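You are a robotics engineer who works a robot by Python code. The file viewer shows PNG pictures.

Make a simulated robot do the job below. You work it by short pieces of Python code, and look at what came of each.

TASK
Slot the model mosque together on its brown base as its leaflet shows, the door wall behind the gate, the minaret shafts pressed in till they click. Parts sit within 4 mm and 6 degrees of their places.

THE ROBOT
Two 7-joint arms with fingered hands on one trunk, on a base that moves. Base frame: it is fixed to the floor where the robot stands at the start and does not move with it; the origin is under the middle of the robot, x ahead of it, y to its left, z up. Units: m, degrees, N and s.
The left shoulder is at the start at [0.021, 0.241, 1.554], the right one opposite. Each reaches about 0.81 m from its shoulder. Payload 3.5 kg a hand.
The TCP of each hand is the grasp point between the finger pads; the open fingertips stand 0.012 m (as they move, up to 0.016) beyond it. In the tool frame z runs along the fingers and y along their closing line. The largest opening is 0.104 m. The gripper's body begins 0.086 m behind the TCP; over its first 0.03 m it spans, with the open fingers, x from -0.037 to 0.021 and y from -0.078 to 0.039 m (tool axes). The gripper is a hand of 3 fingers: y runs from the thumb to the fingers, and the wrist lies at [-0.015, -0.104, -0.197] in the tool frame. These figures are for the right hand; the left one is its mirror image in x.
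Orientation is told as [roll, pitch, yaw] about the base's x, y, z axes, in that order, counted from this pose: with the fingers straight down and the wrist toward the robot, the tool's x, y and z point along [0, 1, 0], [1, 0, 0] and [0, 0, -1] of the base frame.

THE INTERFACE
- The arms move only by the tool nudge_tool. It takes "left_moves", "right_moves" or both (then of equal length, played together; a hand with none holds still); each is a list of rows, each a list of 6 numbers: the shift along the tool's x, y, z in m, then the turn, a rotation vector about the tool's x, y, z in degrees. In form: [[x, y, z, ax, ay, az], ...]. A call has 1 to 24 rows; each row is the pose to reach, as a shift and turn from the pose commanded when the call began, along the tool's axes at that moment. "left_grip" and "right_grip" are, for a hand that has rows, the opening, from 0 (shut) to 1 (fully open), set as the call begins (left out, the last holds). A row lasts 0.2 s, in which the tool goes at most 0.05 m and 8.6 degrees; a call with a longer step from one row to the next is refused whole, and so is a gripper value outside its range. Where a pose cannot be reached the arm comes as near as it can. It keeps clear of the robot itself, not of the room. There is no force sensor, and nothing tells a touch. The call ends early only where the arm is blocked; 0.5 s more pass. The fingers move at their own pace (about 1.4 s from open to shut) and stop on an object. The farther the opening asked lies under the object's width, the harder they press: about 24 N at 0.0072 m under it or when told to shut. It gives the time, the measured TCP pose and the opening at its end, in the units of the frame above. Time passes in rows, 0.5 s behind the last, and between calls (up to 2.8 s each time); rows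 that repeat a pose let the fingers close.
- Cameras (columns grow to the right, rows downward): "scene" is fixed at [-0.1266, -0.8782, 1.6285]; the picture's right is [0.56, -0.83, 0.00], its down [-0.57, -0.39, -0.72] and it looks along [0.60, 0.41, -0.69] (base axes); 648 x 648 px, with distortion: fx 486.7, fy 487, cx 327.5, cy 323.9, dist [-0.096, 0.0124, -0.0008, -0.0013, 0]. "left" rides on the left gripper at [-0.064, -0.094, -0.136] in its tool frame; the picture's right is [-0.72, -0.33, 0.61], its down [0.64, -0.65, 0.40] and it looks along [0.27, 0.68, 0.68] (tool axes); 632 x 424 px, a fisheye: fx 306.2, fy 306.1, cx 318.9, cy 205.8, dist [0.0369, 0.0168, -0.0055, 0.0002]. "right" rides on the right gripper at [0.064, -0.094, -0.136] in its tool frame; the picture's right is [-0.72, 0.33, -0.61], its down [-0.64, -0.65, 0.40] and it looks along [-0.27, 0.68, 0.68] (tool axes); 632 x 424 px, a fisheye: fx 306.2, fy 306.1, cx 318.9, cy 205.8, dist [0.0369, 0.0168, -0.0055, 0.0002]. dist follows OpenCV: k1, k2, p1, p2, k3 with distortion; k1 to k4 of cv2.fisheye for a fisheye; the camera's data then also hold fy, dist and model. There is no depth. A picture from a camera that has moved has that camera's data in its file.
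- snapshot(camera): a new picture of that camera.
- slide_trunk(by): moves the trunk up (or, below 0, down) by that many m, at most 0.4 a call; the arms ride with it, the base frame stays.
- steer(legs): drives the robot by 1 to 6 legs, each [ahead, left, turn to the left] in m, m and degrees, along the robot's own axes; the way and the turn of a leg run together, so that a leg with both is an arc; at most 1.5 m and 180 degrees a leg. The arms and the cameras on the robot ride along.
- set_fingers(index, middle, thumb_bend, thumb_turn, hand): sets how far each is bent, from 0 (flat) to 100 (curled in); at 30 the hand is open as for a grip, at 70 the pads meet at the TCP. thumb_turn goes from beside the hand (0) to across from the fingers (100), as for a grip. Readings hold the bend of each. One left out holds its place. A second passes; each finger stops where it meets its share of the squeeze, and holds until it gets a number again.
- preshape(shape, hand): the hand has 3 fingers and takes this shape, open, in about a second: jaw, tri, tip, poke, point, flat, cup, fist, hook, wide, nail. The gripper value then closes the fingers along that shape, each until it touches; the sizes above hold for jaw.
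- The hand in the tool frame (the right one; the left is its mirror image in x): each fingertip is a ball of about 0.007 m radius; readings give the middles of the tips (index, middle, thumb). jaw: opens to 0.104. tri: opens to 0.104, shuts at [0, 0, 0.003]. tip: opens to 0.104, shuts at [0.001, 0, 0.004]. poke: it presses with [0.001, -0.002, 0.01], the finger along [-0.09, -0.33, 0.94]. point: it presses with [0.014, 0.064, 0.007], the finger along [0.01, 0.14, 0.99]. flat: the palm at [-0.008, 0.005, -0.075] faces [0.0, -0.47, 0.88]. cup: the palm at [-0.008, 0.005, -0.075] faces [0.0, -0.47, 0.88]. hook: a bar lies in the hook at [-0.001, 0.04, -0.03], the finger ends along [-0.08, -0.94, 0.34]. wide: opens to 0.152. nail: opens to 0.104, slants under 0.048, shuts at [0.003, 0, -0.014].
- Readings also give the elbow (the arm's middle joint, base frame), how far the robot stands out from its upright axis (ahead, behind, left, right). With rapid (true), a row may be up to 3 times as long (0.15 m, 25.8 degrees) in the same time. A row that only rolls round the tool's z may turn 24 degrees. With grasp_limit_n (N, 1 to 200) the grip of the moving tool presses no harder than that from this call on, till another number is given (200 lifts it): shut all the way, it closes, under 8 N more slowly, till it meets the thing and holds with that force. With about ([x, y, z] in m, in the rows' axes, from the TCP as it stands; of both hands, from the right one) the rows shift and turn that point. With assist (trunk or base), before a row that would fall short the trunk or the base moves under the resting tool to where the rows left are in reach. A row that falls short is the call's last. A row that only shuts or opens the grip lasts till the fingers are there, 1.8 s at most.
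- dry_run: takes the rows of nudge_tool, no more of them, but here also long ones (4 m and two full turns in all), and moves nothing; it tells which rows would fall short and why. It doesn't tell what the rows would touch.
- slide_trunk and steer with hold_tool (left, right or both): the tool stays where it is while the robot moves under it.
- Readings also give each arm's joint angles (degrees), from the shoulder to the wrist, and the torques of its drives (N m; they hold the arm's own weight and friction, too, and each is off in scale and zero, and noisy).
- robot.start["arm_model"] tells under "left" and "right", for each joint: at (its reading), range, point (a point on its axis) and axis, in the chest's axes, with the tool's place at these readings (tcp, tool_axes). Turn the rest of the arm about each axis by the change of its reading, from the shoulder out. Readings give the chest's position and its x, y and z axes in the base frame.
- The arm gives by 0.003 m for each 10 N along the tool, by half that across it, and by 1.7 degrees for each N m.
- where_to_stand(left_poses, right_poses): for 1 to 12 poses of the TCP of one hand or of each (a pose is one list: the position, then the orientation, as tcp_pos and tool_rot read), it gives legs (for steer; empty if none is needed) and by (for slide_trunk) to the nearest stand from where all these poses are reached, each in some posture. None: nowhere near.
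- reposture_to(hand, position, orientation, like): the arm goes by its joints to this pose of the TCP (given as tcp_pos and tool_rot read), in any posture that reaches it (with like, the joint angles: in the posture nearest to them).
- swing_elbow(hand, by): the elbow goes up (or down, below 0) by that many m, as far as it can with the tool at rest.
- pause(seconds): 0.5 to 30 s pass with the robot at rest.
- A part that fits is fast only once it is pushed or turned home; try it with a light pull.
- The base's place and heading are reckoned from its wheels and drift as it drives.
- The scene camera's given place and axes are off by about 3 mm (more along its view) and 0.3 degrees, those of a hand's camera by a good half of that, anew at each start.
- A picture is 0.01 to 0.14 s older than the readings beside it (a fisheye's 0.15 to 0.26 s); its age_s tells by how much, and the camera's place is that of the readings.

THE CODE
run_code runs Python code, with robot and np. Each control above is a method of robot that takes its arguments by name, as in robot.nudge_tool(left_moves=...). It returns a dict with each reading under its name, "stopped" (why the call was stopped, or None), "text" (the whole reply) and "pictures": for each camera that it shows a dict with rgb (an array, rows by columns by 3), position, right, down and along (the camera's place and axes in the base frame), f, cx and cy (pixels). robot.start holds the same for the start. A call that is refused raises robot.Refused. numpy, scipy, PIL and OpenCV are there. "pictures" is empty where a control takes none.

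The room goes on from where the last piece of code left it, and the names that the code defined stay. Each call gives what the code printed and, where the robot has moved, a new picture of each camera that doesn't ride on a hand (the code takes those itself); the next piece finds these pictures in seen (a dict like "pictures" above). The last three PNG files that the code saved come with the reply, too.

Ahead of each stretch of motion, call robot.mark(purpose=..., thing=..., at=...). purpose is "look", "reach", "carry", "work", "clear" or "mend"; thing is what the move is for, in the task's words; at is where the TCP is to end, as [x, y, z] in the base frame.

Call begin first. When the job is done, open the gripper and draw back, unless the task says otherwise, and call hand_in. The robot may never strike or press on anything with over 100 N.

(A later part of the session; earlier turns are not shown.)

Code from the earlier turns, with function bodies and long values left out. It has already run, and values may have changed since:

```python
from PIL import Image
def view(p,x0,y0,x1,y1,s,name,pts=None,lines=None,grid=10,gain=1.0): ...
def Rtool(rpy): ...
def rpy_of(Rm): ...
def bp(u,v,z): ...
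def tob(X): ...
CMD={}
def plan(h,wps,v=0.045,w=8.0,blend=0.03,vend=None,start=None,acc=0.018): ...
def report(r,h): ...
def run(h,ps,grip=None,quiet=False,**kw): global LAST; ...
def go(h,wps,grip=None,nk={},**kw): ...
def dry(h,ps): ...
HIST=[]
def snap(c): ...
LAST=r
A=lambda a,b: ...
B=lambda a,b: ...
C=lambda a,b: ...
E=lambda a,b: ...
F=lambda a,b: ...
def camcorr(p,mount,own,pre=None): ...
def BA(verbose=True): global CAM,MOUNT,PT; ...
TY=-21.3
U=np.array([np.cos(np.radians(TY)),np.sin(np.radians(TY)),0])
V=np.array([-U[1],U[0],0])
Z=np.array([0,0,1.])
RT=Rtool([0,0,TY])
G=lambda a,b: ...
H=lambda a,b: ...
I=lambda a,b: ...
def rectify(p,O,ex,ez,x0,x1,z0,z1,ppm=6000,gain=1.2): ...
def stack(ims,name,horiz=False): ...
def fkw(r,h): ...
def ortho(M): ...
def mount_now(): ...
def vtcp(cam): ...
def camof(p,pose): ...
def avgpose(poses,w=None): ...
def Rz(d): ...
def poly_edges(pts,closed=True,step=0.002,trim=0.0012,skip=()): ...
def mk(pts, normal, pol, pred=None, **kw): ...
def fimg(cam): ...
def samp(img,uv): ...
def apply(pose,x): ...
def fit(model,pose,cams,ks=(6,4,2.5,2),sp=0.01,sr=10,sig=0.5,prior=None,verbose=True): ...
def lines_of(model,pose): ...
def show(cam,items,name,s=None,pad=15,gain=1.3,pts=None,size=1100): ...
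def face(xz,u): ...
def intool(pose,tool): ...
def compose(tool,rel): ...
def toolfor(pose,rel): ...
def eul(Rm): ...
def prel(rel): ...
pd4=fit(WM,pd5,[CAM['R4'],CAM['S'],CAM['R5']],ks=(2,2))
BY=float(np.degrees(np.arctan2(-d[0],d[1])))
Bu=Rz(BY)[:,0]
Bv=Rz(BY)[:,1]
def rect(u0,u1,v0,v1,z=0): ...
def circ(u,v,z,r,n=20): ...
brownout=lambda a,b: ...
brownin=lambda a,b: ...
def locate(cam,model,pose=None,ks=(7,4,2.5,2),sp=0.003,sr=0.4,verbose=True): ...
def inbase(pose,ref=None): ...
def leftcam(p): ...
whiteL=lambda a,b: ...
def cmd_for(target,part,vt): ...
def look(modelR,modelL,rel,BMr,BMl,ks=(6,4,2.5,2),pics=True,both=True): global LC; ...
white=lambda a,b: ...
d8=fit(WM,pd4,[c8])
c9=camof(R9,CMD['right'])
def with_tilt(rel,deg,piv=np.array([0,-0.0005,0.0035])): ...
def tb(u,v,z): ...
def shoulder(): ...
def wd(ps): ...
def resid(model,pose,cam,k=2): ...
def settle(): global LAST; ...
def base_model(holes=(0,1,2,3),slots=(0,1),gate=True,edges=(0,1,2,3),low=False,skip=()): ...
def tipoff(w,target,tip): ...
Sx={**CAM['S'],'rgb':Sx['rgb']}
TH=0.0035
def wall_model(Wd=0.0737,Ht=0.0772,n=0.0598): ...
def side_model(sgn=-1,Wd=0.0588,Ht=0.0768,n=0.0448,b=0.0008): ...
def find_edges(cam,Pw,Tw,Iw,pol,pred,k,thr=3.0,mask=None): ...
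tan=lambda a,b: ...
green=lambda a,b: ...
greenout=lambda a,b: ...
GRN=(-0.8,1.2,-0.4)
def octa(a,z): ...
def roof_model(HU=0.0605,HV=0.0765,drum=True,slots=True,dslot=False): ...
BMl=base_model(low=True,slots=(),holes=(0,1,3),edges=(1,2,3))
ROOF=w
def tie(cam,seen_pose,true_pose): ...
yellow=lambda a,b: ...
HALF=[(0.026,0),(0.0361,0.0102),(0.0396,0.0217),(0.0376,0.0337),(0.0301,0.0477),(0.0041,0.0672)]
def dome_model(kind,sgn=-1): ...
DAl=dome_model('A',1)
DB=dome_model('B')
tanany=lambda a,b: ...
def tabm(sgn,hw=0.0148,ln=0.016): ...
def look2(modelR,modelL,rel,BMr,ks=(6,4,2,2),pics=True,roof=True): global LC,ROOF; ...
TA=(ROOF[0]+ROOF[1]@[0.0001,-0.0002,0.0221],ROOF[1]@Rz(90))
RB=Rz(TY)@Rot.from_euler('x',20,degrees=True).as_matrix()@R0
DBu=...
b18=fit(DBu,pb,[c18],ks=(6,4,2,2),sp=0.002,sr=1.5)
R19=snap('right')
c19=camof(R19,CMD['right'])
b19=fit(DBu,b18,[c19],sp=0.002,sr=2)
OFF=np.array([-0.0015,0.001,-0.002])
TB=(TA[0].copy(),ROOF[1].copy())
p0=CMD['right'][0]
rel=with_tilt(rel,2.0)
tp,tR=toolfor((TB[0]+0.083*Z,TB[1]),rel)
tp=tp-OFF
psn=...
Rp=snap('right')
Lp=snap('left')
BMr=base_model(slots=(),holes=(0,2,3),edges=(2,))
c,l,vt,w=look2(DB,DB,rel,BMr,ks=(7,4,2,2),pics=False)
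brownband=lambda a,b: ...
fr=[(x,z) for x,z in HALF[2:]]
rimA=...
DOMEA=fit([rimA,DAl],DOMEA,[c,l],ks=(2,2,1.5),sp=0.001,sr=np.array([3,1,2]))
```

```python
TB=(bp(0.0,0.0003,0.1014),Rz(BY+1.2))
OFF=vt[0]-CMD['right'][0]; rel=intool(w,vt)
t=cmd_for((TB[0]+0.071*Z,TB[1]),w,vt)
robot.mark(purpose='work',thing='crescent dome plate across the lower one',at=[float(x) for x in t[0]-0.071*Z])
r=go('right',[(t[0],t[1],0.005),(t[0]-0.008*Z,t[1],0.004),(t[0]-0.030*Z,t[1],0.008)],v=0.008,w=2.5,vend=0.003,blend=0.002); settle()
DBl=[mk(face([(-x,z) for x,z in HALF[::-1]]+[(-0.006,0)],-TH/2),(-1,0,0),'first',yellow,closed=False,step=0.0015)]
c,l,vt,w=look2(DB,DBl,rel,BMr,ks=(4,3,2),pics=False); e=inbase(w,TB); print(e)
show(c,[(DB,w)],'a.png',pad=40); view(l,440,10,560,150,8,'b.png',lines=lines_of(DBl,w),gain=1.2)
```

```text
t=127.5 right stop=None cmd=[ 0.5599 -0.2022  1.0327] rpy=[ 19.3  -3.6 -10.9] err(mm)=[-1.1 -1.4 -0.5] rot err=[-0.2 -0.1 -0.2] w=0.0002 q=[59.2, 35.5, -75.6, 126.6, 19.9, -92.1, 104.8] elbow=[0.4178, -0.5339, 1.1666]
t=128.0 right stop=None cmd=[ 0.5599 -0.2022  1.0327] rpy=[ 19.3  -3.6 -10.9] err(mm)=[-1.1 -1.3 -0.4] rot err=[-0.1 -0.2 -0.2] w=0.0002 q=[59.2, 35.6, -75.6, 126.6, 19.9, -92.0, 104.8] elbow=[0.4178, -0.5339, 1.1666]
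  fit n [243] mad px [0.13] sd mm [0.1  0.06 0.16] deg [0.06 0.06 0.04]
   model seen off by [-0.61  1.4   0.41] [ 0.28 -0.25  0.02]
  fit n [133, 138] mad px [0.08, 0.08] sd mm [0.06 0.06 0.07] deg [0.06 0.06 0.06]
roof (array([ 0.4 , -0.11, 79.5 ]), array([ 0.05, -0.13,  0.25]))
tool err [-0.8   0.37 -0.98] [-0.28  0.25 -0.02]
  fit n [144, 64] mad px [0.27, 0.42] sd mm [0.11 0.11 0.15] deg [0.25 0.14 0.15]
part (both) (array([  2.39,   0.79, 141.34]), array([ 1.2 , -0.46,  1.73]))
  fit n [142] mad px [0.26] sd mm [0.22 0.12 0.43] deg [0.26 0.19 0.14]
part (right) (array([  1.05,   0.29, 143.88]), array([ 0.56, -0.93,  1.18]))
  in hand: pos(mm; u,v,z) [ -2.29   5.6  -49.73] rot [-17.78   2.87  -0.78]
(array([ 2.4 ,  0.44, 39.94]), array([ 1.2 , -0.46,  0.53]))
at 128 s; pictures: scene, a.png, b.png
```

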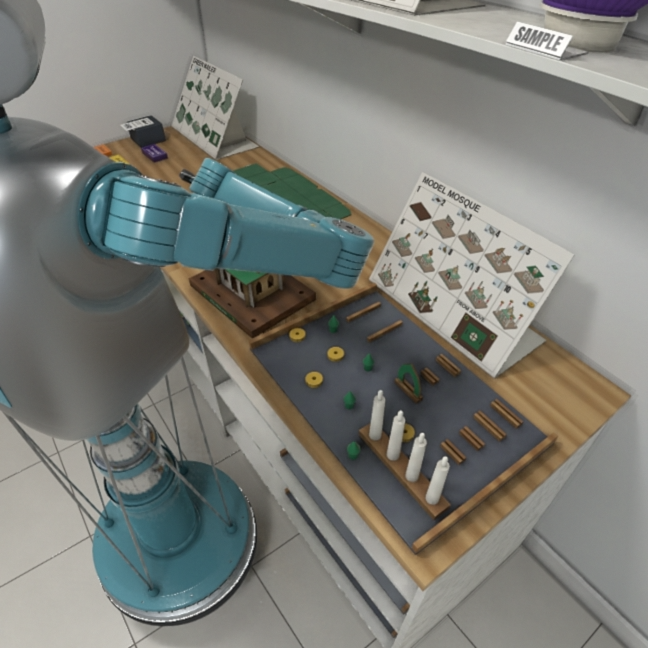

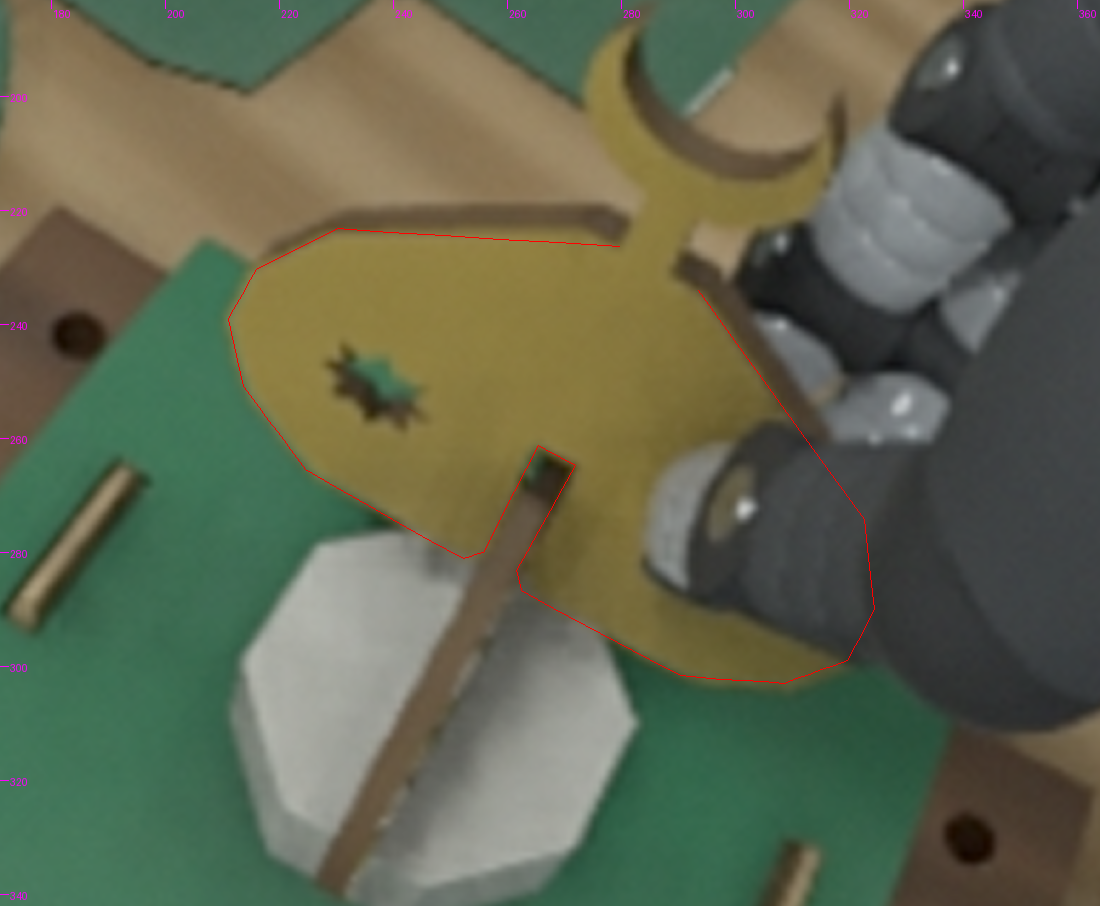

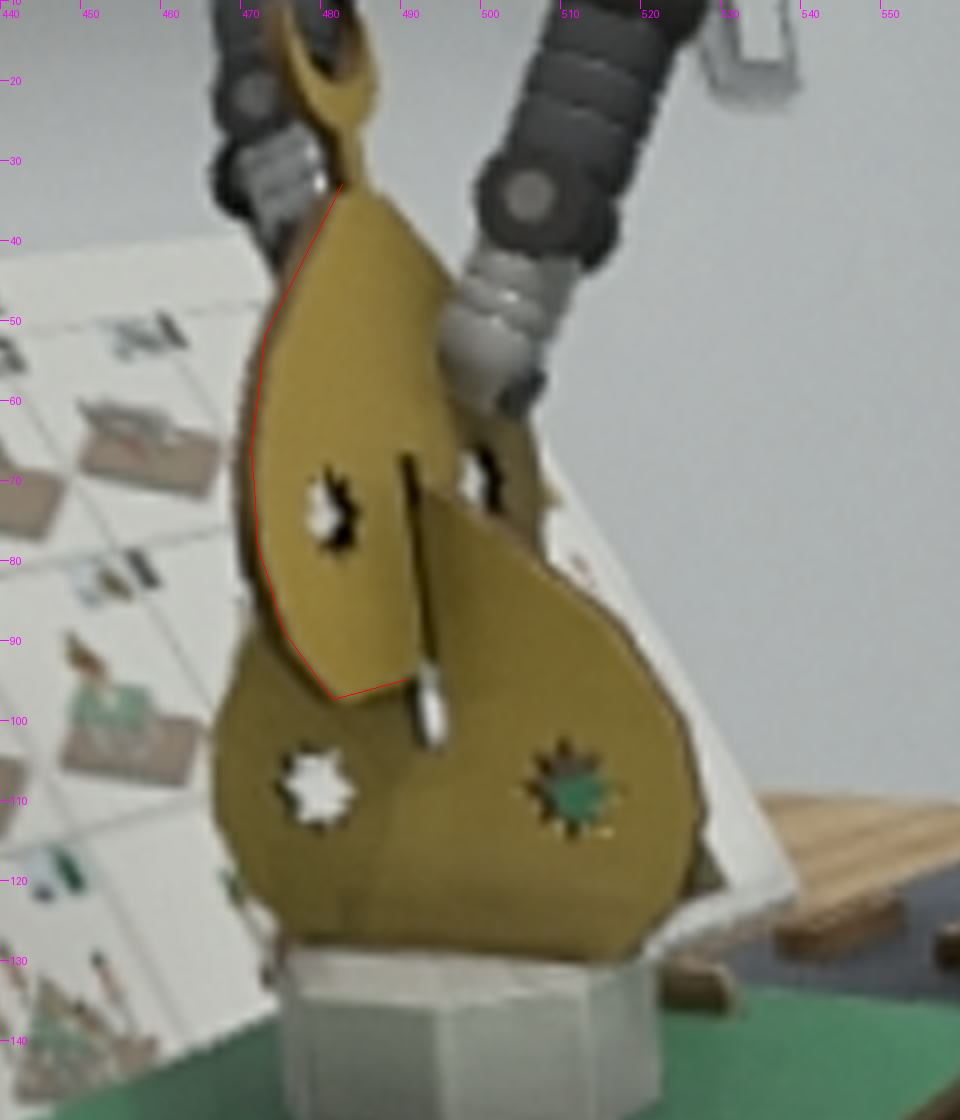

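```python
OFF=vt[0]-CMD['right'][0]; rel=intool(w,vt)
p,Rc=CMD['right']; p1=p-0.0016*Bu-0.0002*Bv-0.0015*Z
r=run('right',[(p1,Rc),(p1-0.002*Z,Rc),(p1-0.005*Z,Rc),(p1-0.008*Z,Rc),(p1-0.011*Z,Rc),(p1-0.014*Z,Rc),(p1-0.016*Z,Rc)]); settle()
c,l,vt,w=look2(DB,DBl,rel,BMr,ks=(4,3,2),pics=False); e=inbase(w,TB); print(e)
if e[0][2]<24 and np.abs(e[1][:2]).max()<3.5:
    OFF=vt[0]-CMD['right'][0]; rel=intool(w,vt); p,Rc=CMD['right']
    r=go('right',[(p-(e[0][2]/1000+0.001)*Z,Rc)],v=0.007,vend=0.002); settle()
    c,l,vt,w=look2(DB,DBl,rel,BMr,ks=(4,3,2),pics=False); e=inbase(w,TB); print(e)
show(c,[(DB,w)],'a.png',pad=40); view(l,440,30,560,160,8,'b.png',gain=1.2)
```

```text
t=129.7 right stop=None cmd=[ 0.5583 -0.202   1.0152] rpy=[ 19.3  -3.6 -10.9] err(mm)=[-2.1 -0.1 -1.5] rot err=[-0.1 -0.2 -0.2] w=0.0002 q=[58.1, 35.7, -77.7, 125.5, 17.6, -90.0, 106.0] elbow=[0.416, -0.5371, 1.1634]
t=130.2 right stop=None cmd=[ 0.5583 -0.202   1.0152] rpy=[ 19.3  -3.6 -10.9] err(mm)=[-2.2  0.  -1.5] rot err=[-0.1 -0.2 -0.2] w=0.0002 q=[58.1, 35.7, -77.7, 125.5, 17.6, -90.0, 106.0] elbow=[0.416, -0.5371, 1.1634]
  fit n [241] mad px [0.15] sd mm [0.09 0.06 0.15] deg [0.06 0.06 0.04]
   model seen off by [ 0.76  0.74 -0.24] [ 0.29 -0.25  0.03]
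  fit n [130, 138] mad px [0.09, 0.08] sd mm [0.06 0.06 0.07] deg [0.06 0.06 0.06]
roof (array([ 0.42, -0.12, 79.47]), array([ 0.09, -0.11,  0.26]))
tool err [-0.83  0.49 -0.62] [-0.29  0.25 -0.03]
  fit n [140, 64] mad px [0.33, 0.43] sd mm [0.12 0.15 0.16] deg [0.3  0.13 0.16]
part (both) (array([  0.69,   0.85, 124.44]), array([ 1.13, -0.52,  1.77]))
  fit n [140] mad px [0.3] sd mm [0.21 0.13 0.4 ] deg [0.27 0.18 0.14]
part (right) (array([ -0.89,  -0.45, 127.33]), array([-0.56, -0.96,  0.99]))
  in hand: pos(mm; u,v,z) [ -2.32   5.82 -49.54] rot [-17.84   2.83  -0.71]
(array([ 0.7 ,  0.53, 23.04]), array([ 1.13, -0.52,  0.57]))
t=131.4 right stop=None cmd=[ 0.5583 -0.202   0.9911] rpy=[ 19.3  -3.6 -10.9] err(mm)=[-1.5  0.5 -1.9] rot err=[-0.  -0.1 -0.1] w=0.0 q=[55.3, 35.7, -79.2, 123.3, 14.0, -87.1, 106.6] elbow=[0.408, -0.5391, 1.1516]
t=131.9 right stop=None cmd=[ 0.5583 -0.202   0.9911] rpy=[ 19.3  -3.6 -10.9] err(mm)=[-1.7  0.3 -1.9] rot err=[-0.  -0.1 -0.1] w=0.0 q=[55.4, 35.7, -79.2, 123.3, 14.1, -87.2, 106.6] elbow=[0.408, -0.5391, 1.1516]
  fit n [237] mad px [0.14] sd mm [0.09 0.06 0.13] deg [0.05 0.06 0.04]
   model seen off by [1.36 0.74 0.01] [ 0.3  -0.25  0.02]
  fit n [132, 138] mad px [0.1, 0.1] sd mm [0.05 0.06 0.07] deg [0.06 0.06 0.05]
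roof (array([ 0.45, -0.14, 79.46]), array([ 0.11, -0.2 ,  0.23]))
tool err [-1.54  0.51 -0.5 ] [-0.3   0.25 -0.02]
  fit n [132, 64] mad px [0.38, 0.45] sd mm [0.12 0.13 0.17] deg [0.29 0.15 0.15]
part (both) (array([ -0.23,  -0.02, 101.74]), array([-0.45, -0.73,  0.94]))
  fit n [131] mad px [0.23] sd mm [0.2  0.12 0.39] deg [0.26 0.18 0.14]
part (right) (array([ -1.35,  -0.03, 104.03]), array([-0.09, -1.21,  0.82]))
  in hand: pos(mm; u,v,z) [ -2.48   5.55 -48.14] rot [-19.45   2.36  -1.45]
(array([-0.24, -0.31,  0.34]), array([-0.45, -0.73, -0.26]))
at 132 s; pictures: scene, a.png, b.png
```

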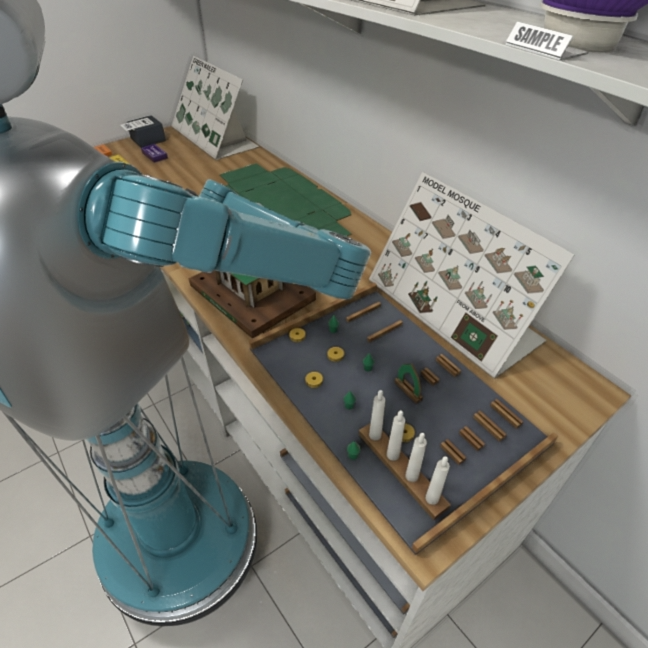

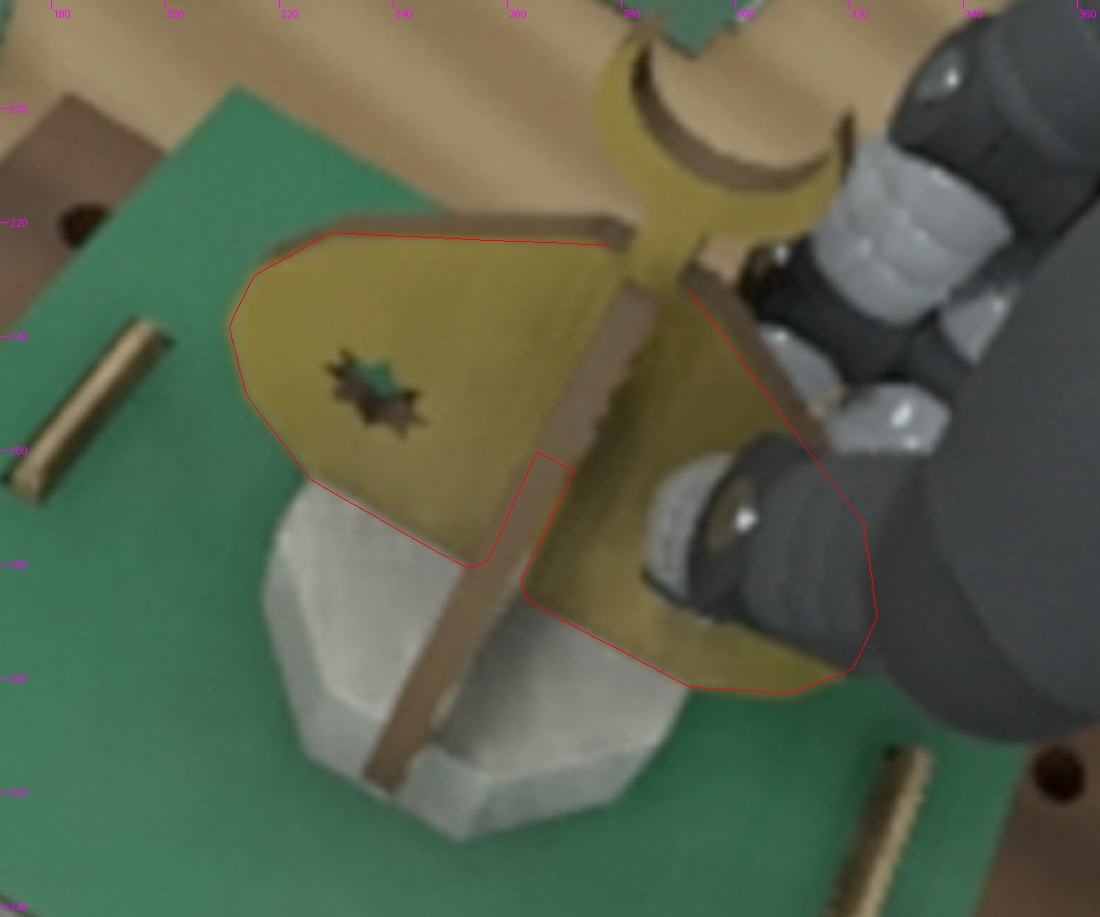

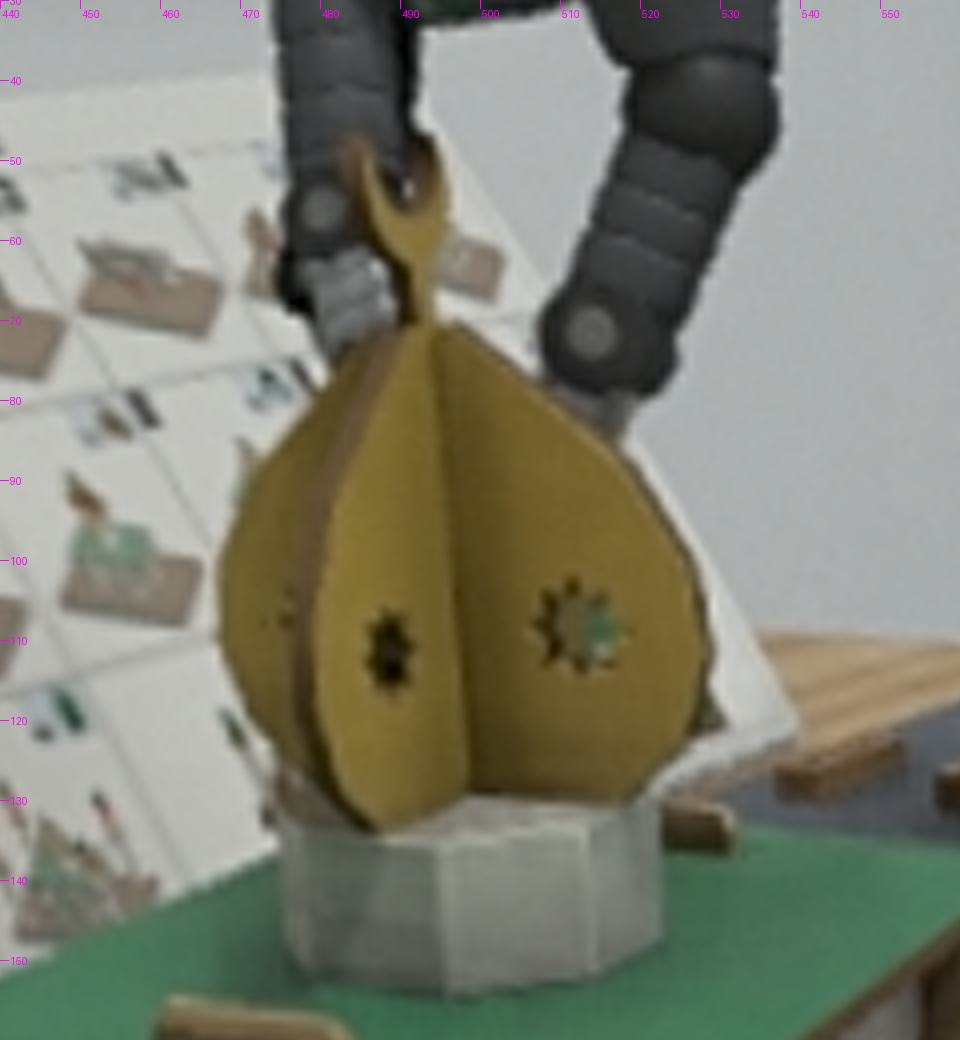

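```python
DOMEB=w
def hist(cam,clock): return [p for c_,p in HIST if c_==cam and abs(p['r'].get('clock',-1)-clock)<0.06][-1]
Lh=hist('left',38.5); Rh=hist('right',38.5)
lh=locate(leftcam(Lh),BMl,ks=(3,2,2),verbose=False)
ch=camof(Rh,(Rh['cmd'][0]+np.array([-0.0012,0.0008,-0.0012]),Rh['cmd'][1])); th=vtcp(ch)
im1=rectify(lh,th[0]+0.004*th[1][:,0],-th[1][:,1],-th[1][:,2],-0.06,0.06,-0.02,0.10,ppm=8000,gain=1.5)
im1.save('a.png')
Lh=hist('left',76.3); lh=locate(leftcam(Lh),BMl,ks=(3,2,2),verbose=False); Rh=hist('right',76.3); th=(Rh['cmd'][0]+np.array([0.0005,0.0029,-0.001]),Rh['cmd'][1])
rectify(lh,th[0]+0.02*th[1][:,1],th[1][:,0],-th[1][:,2],-0.06,0.06,-0.02,0.10,ppm=8000,gain=1.5).save('b.png')
ims=[rectify(cm,tb(0.6932,-0.4406,0.828),-V,Z,-0.04,0.04,0.0,0.10,ppm=7500) for cm in(CAM['R4'],tie(c9,d8,pd4))]
stack(ims,'c.png',True)
```

```text
at 132 s; pictures: a.png, b.png, c.png
```

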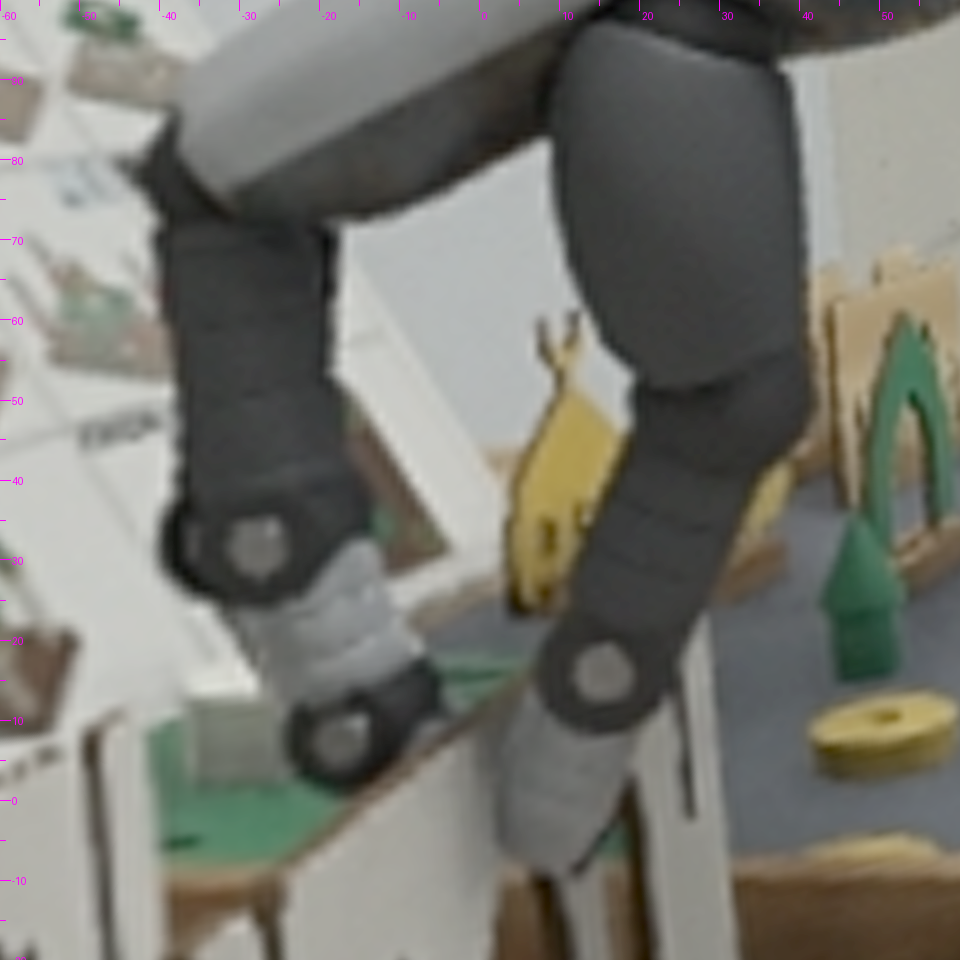

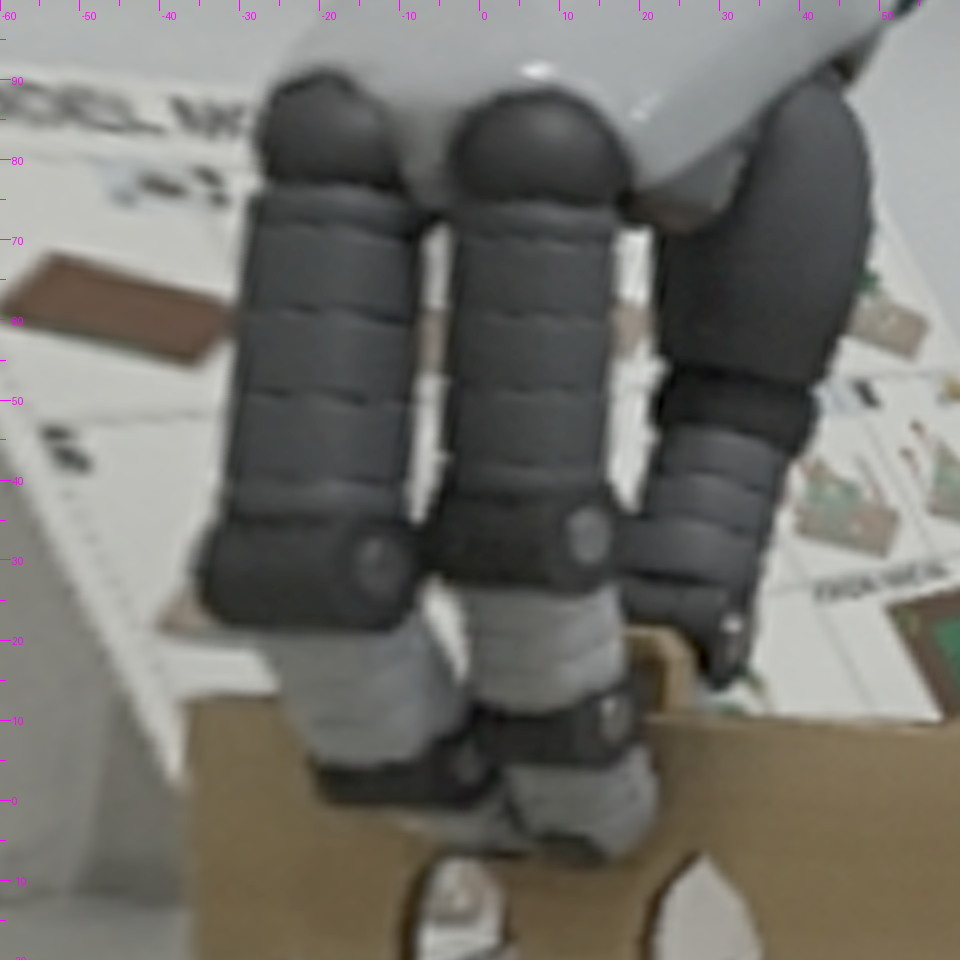

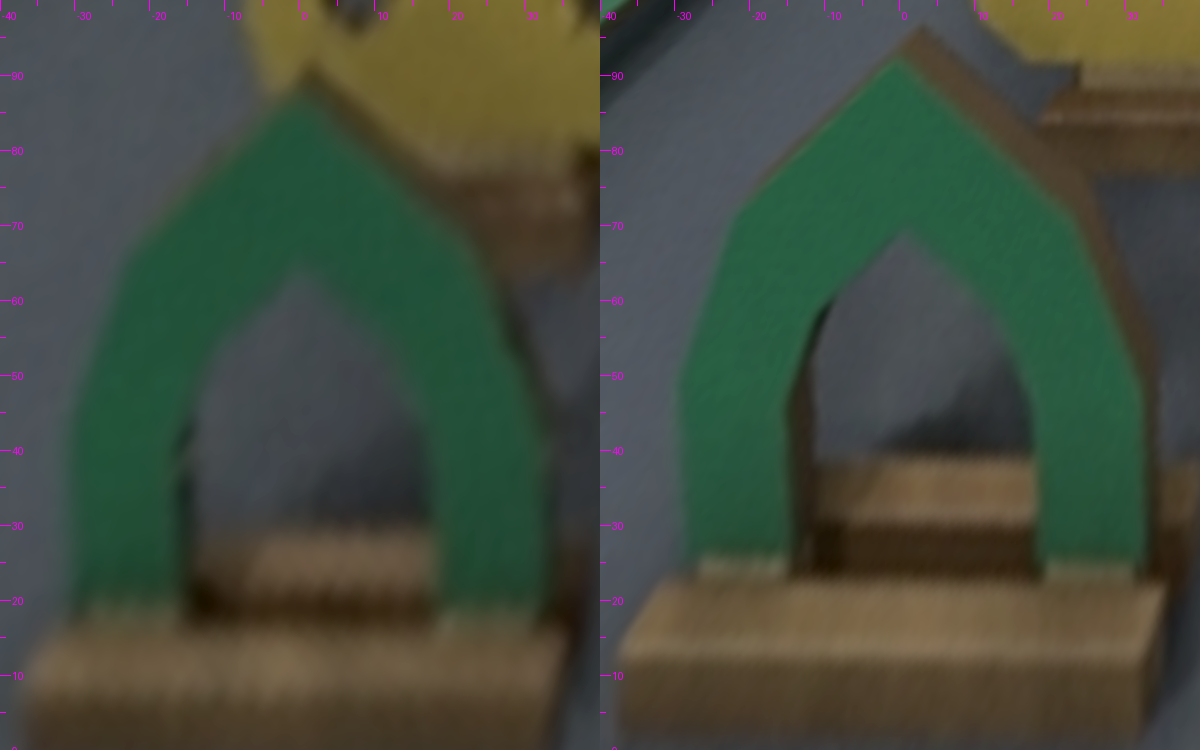

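```python
GO=[(0.031,0),(0.031,0.024),(0.0225,0.047),(0,0.0675)]; GI=[(0.0165,0),(0.0165,0.021),(0.0115,0.034),(0,0.0445)]
def gate_model(sgn=-1):
    f=(lambda q:face(q,-TH/2)) if sgn<0 else (lambda q:face([(-x,z) for x,z in q],TH/2))
    o=GO+[(-x,z) for x,z in GO[-2::-1]]+[(-x,z) for x,z in GI]+GI[-2::-1]
    return [mk(f(o),(sgn,0,0),GRN,green,step=0.0015)]
GM=gate_model()
pg=fit(GM,(tb(0.695,-0.4408,0.848),Rz(TY)),[CAM['R4'],Sx,CAM['R5']],ks=(3,2,2),sp=0.003,sr=3); print(pg[0]@U,pg[0]@V,pg[0][2],eul(pg[1]))
gg=pg[0]+pg[1]@np.array([0,0,0.0575])+0.004*Z-0.001*V+0.0008*U; print(gg)
robot.mark(purpose='clear',thing='crescent dome plate',at=[float(x) for x in tb(0.71,-0.27,1.01)])
r=run('right',[CMD['right']],grip=0.2)
p,Rc=CMD['right']
psn=plan('right',[(p-0.04*Rc[:,2],Rc,0.02),(p-0.045*Rc[:,2]-0.06*Bv+0.025*Bu,Rc),(tb(0.715,-0.27,1.01),Rtool([5,0,-18])),(gg+0.075*Z,RT)],blend=0.03)
print(len(psn),wd(psn)); dry('right',psn)
robot.mark(purpose='reach',thing='gate',at=[float(x) for x in gg])
r=run('right',psn)
LAST=robot.preshape(shape='tip',hand='right'); print(LAST['text'])
Rp=snap('right'); Lp=snap('left')
view(Rp,0,0,632,424,2,'a.png',gain=1.2,grid=20); view(Lp,420,0,632,190,5.5,'b.png',gain=1.2,grid=20)
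```

```text
fit n [174, 167, 169] mad px [0.26, 0.19, 0.18] sd mm [0.15 0.1  0.19] deg [0.19 0.16 0.11]
0.6968480215858472 -0.4413517764307655 0.8469446298181218 [ -2.0572  -1.5017 -20.8258]
[ 0.4886 -0.6631  0.9084]
t=133.4 right stop=None cmd=[ 0.5583 -0.202   0.9911] rpy=[ 19.3  -3.6 -10.9] err(mm)=[-1.7  0.2 -2.4] rot err=[-0.  -0.1 -0.1] w=0.0213 q=[55.3, 35.7, -79.2, 123.3, 14.1, -87.1, 106.6] elbow=[0.408, -0.5391, 1.1516]
14 [0.32 0.31 0.29 0.29 0.28 0.28 0.29 0.3  0.31 0.31 0.31 0.32 0.33 0.33]
every row is in reach
right fingertips at the last pose, as now bent (base frame): [[0.507, -0.665, 0.979], [0.5, -0.68, 0.979], [0.471, -0.657, 0.98]]
t=136.6 right stop=None cmd=[ 0.4886 -0.6631  0.9834] rpy=[  0.    0.  -21.3] err(mm)=[-2.  -0.1 -0.4] rot err=[0.  0.1 0.3] w=0.0217 q=[49.9, 107.1, -85.0, 122.2, 30.4, -36.3, 84.6] elbow=[0.1805, -0.7128, 1.3548]
clock: 137.5
left_tcp_pos: [0.5721, 0.0813, 0.9332]
left_tool_rot: [-33.0, -25.1, -26.4]
left_width: 0.1035
left_shape: jaw
left_bend: [30.0, 30.0, 30.0, 97.0]
left_fingertips: [[-0.006, 0.0584, 0.0029], [0.0112, 0.0586, 0.0044], [-0.0002, -0.0589, 0.0017]]
left_joint angles: [65.2, 50.6, -102.4, 72.1, 10.6, 35.1, 84.7]
left_joint torques: [8.06, 4.41, 6.36, 0.48, 0.36, 0.57, 0.07]
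left_elbow: [0.2631, 0.2979, 1.2032]
right_tcp_pos: [0.4869, -0.6628, 0.9831]
right_tool_rot: [-0.1, 0.1, -21.0]
right_width: 0.0993
right_shape: tip
right_bend: [31.0, 91.0, 33.0, 97.0]
right_fingertips: [[0.001, 0.0579, 0.0025], [-0.009, -0.0053, -0.0435], [0.0005, -0.0584, 0.002]]
right_joint angles: [49.9, 107.1, -85.0, 122.2, 30.5, -36.5, 84.6]
right_joint torques: [2.48, 7.56, 4.72, 0.92, -0.31, 0.08, -0.02]
right_elbow: [0.1751, -0.7142, 1.3524]
trunk travel left (down, up): [-0.404, 0.35]
robot x, y, heading: [0.1033, -0.1841, 8.3]
stands out: [0.57, 0.24, 0.522, 0.596]
chest position: [0.1243, -0.1798, 1.3119]
chest axes: [[0.9886, 0.139, -0.0586], [-0.1393, 0.9903, 0.0], [0.058, 0.0082, 0.9983]]
at 137 s; pictures: scene, a.png, b.png
```

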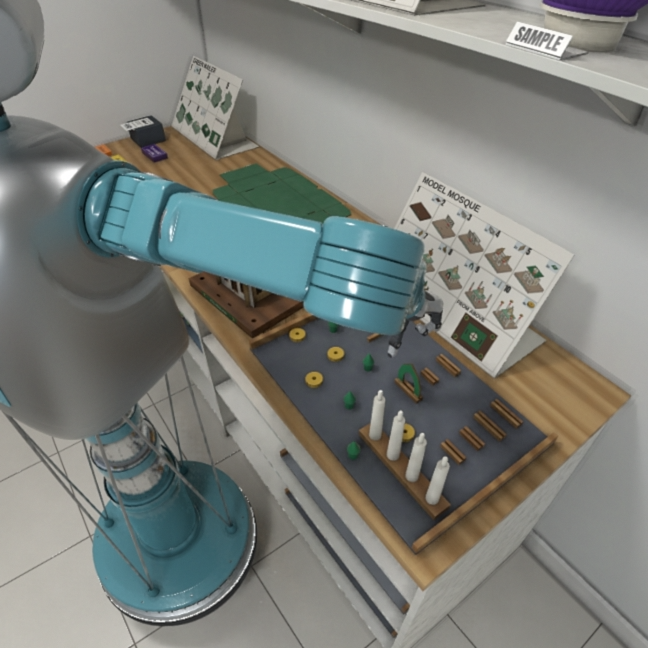

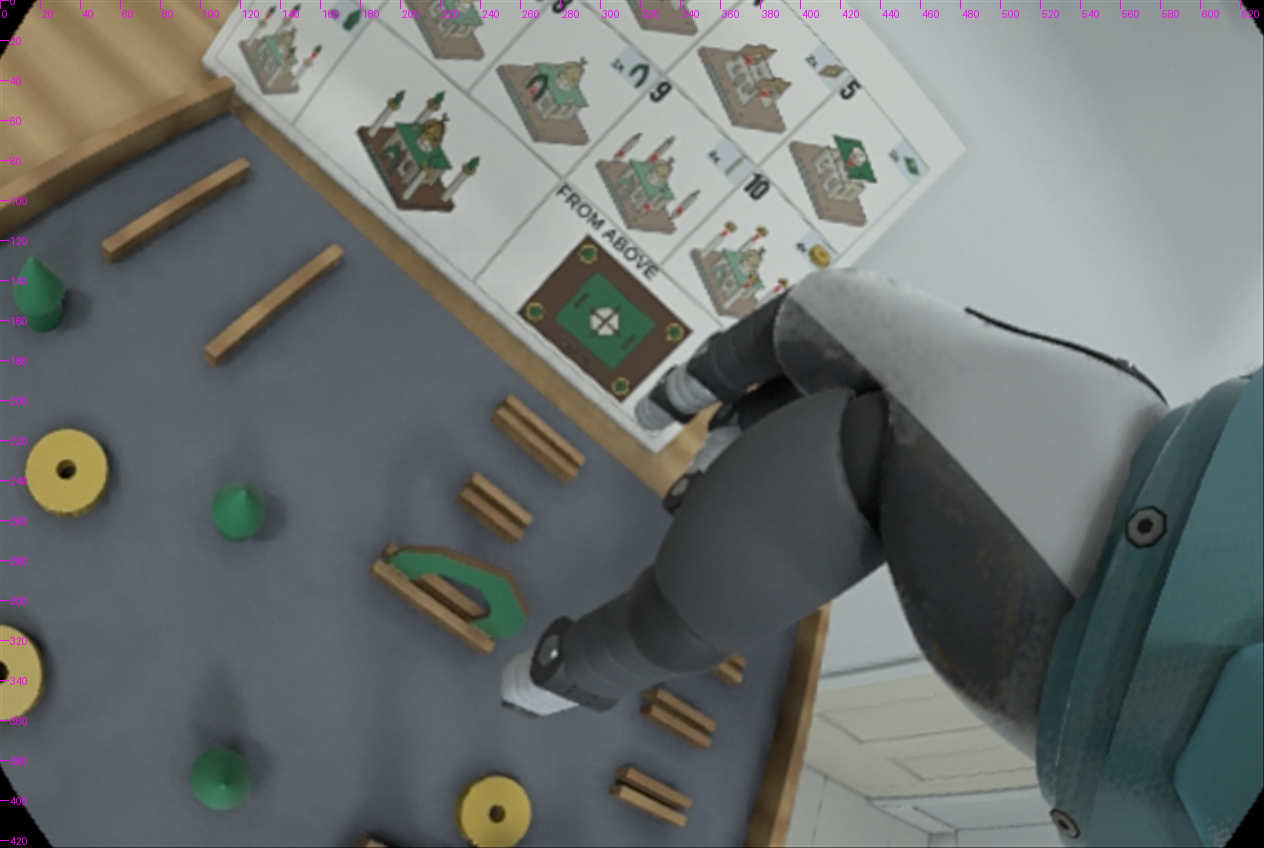

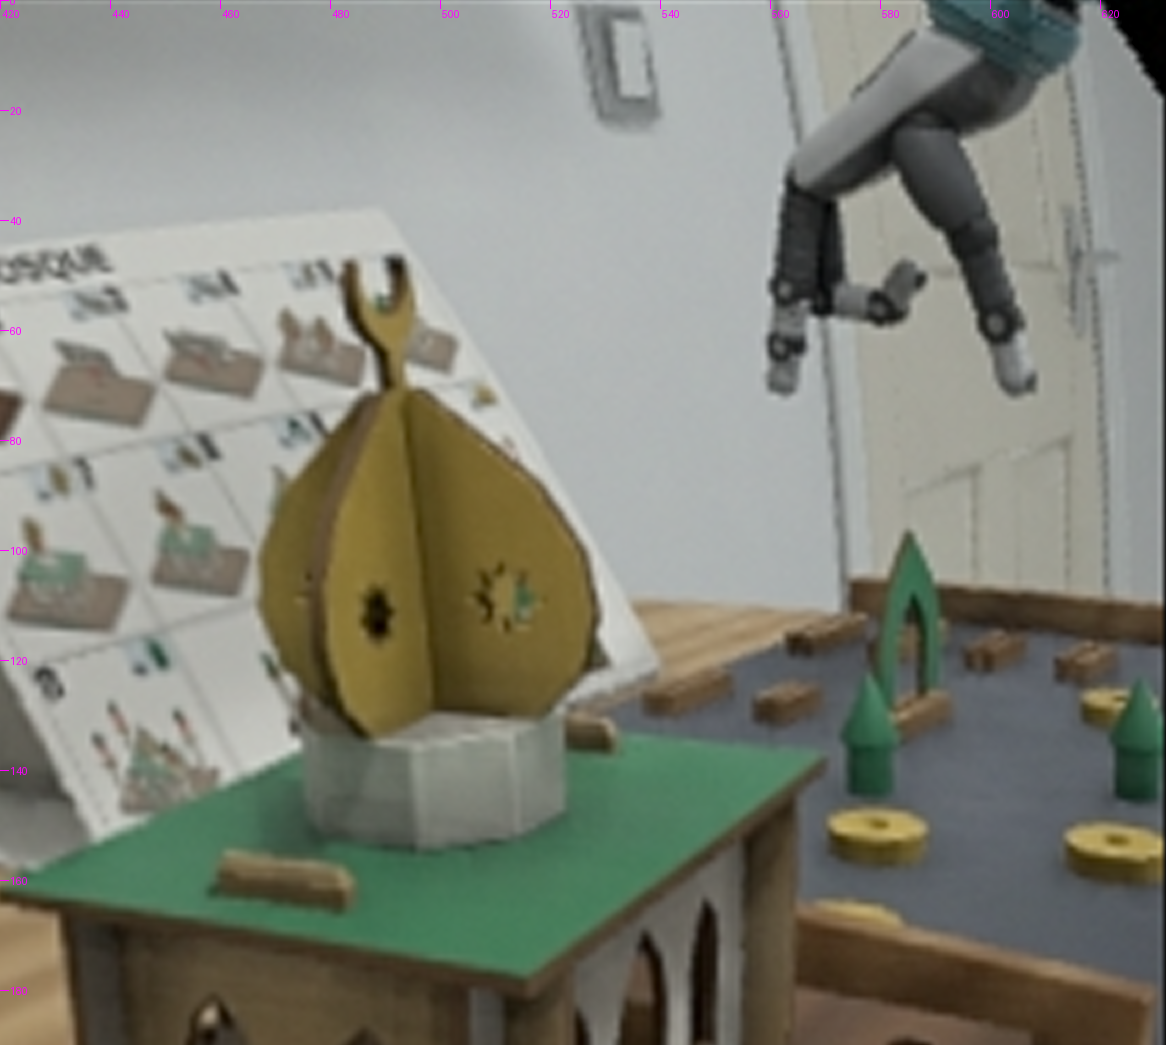

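```python
import inspect
print(GO,GI,TH)
Rp=snap('right'); Lp=snap('left')
g1=fit(GM,pg,[Rp],ks=(7,4,2.5,2),sp=0.004,sr=4)
print(g1[0],eul(g1[1]))
show(Rp,[(GM,g1)],'a.png',pad=50)
Image.fromarray(Rp['rgb']).save('b.png'); Image.fromarray(Lp['rgb']).save('c.png')
print(LAST['text'])
```

```text
[(0.031, 0), (0.031, 0.024), (0.0225, 0.047), (0, 0.0675)] [(0.0165, 0), (0.0165, 0.021), (0.0115, 0.034), (0, 0.0445)] 0.0035
  fit n [167] mad px [0.1] sd mm [0.21 0.29 0.72] deg [0.3  0.15 0.18]
[ 0.4894 -0.6622  0.8515] [  1.5396  -1.7525 -21.1087]
clock: 137.5
left_tcp_pos: [0.5721, 0.0813, 0.9332]
left_tool_rot: [-33.0, -25.1, -26.4]
left_width: 0.1035
left_shape: jaw
left_bend: [30.0, 30.0, 30.0, 97.0]
left_fingertips: [[-0.006, 0.0584, 0.0029], [0.0112, 0.0586, 0.0044], [-0.0002, -0.0589, 0.0017]]
left_joint angles: [65.2, 50.6, -102.4, 72.1, 10.6, 35.1, 84.7]
left_joint torques: [8.06, 4.41, 6.36, 0.48, 0.36, 0.57, 0.07]
left_elbow: [0.2631, 0.2979, 1.2032]
right_tcp_pos: [0.4869, -0.6628, 0.9831]
right_tool_rot: [-0.1, 0.1, -21.0]
right_width: 0.0993
right_shape: tip
right_bend: [31.0, 91.0, 33.0, 97.0]
right_fingertips: [[0.001, 0.0579, 0.0025], [-0.009, -0.0053, -0.0435], [0.0005, -0.0584, 0.002]]
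right_joint angles: [49.9, 107.1, -85.0, 122.2, 30.5, -36.5, 84.6]
right_joint torques: [2.48, 7.56, 4.72, 0.92, -0.31, 0.08, -0.02]
right_elbow: [0.1751, -0.7142, 1.3524]
trunk travel left (down, up): [-0.404, 0.35]
robot x, y, heading: [0.1033, -0.1841, 8.3]
stands out: [0.57, 0.24, 0.522, 0.596]
chest position: [0.1243, -0.1798, 1.3119]
chest axes: [[0.9886, 0.139, -0.0586], [-0.1393, 0.9903, 0.0], [0.058, 0.0082, 0.9983]]
at 137 s; pictures: a.png, b.png, c.png
```

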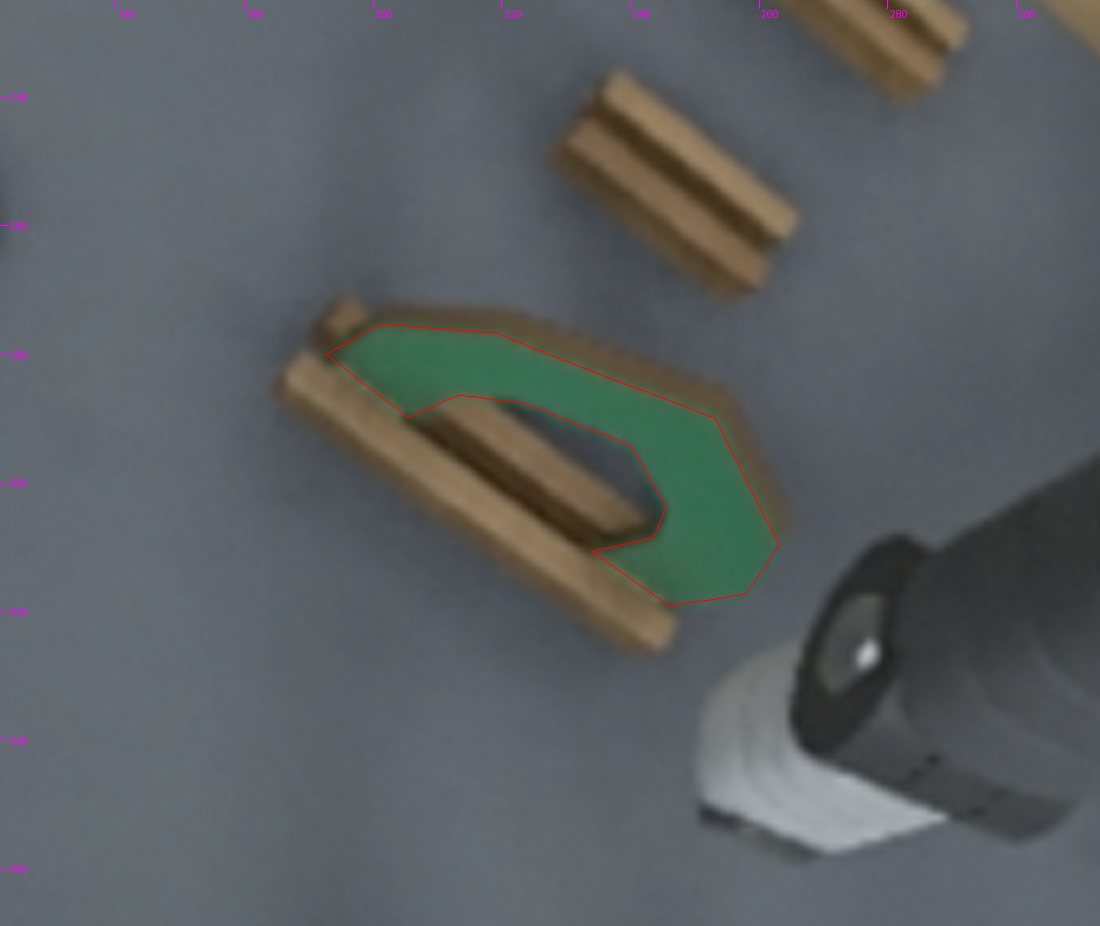

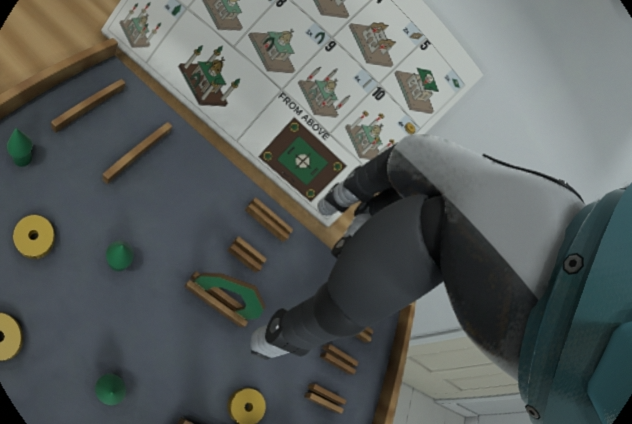

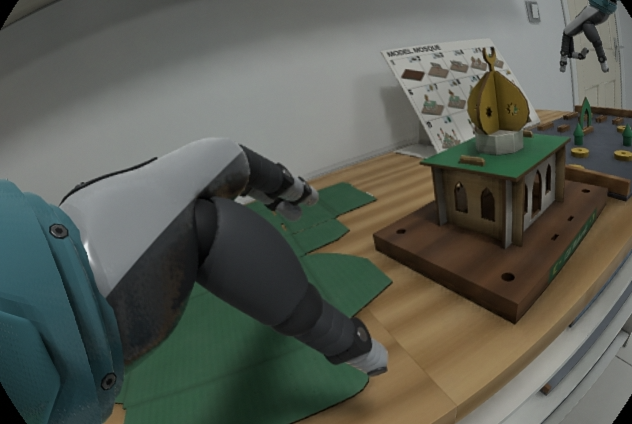

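```python
Rp0=Rp
gg=np.array([0.4896,-0.6633,0.9115])
robot.mark(purpose='reach',thing='gate',at=list(gg))
ps=plan('right',[(gg+[0,0,0.03],RT,0.02),(gg,RT,0.01)])
run('right',ps,grip=0.24); settle()
Rp=snap('right'); Lp=snap('left')
g2=fit(GM,g1,[Rp],ks=(7,4,2.5,2),sp=0.004,sr=4); print(g2[0],eul(g2[1]))
g3=fit(GM,g2,[Rp0,Rp],ks=(4,2.5,2),sp=0.004,sr=4); print(g3[0],eul(g3[1]))
vt=vtcp(Rp); print('apex in tool',(vt[1].T@(g2[0]+g2[1]@[0,0,0.0675]-vt[0])*1000).round(1)); prel(intool(g2,vt))
print(LAST['right_fingertips'])
show(Rp,[(GM,g2)],'a.png',pad=50)
view(Lp,540,40,632,150,9,'b.png',gain=1.5)
```

```text
t=139.0 right stop=None cmd=[ 0.4896 -0.6633  0.9115] rpy=[  0.    0.  -21.3] err(mm)=[-1.7 -0.8  0.4] rot err=[0.1 0.2 0.3] w=0.0344 q=[49.5, 97.3, -94.8, 113.6, 13.5, -34.2, 99.7] elbow=[0.2127, -0.7159, 1.3173]
t=139.5 right stop=None cmd=[ 0.4896 -0.6633  0.9115] rpy=[  0.    0.  -21.3] err(mm)=[-1.8 -0.8  0.5] rot err=[-0.1  0.1  0.3] w=0.0275 q=[49.5, 97.4, -94.8, 113.6, 13.5, -34.2, 99.7] elbow=[0.2127, -0.7159, 1.3173]
  fit n [99] mad px [0.09] sd mm [0.38 0.32 1.2 ] deg [0.61 0.24 0.4 ]
[ 0.4874 -0.6592  0.8501] [  1.5342  -1.8635 -19.9215]
  fit n [153, 96] mad px [0.41, 0.51] sd mm [0.17 0.25 0.55] deg [0.42 0.19 0.24]
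[ 0.4927 -0.6652  0.835 ] [  6.0998   1.487  -23.2151]
apex in tool [ 2.1 -3.7 -7.2]
  in hand: pos(mm; u,v,z) [ -1.63   3.99 -60.2 ] rot [ 1.53 -1.77  0.97]
[[0.0008, 0.0188, 0.004], [-0.0091, -0.0047, -0.0473], [-0.0004, -0.0204, 0.0035]]
at 139 s; pictures: scene, a.png, b.png
```

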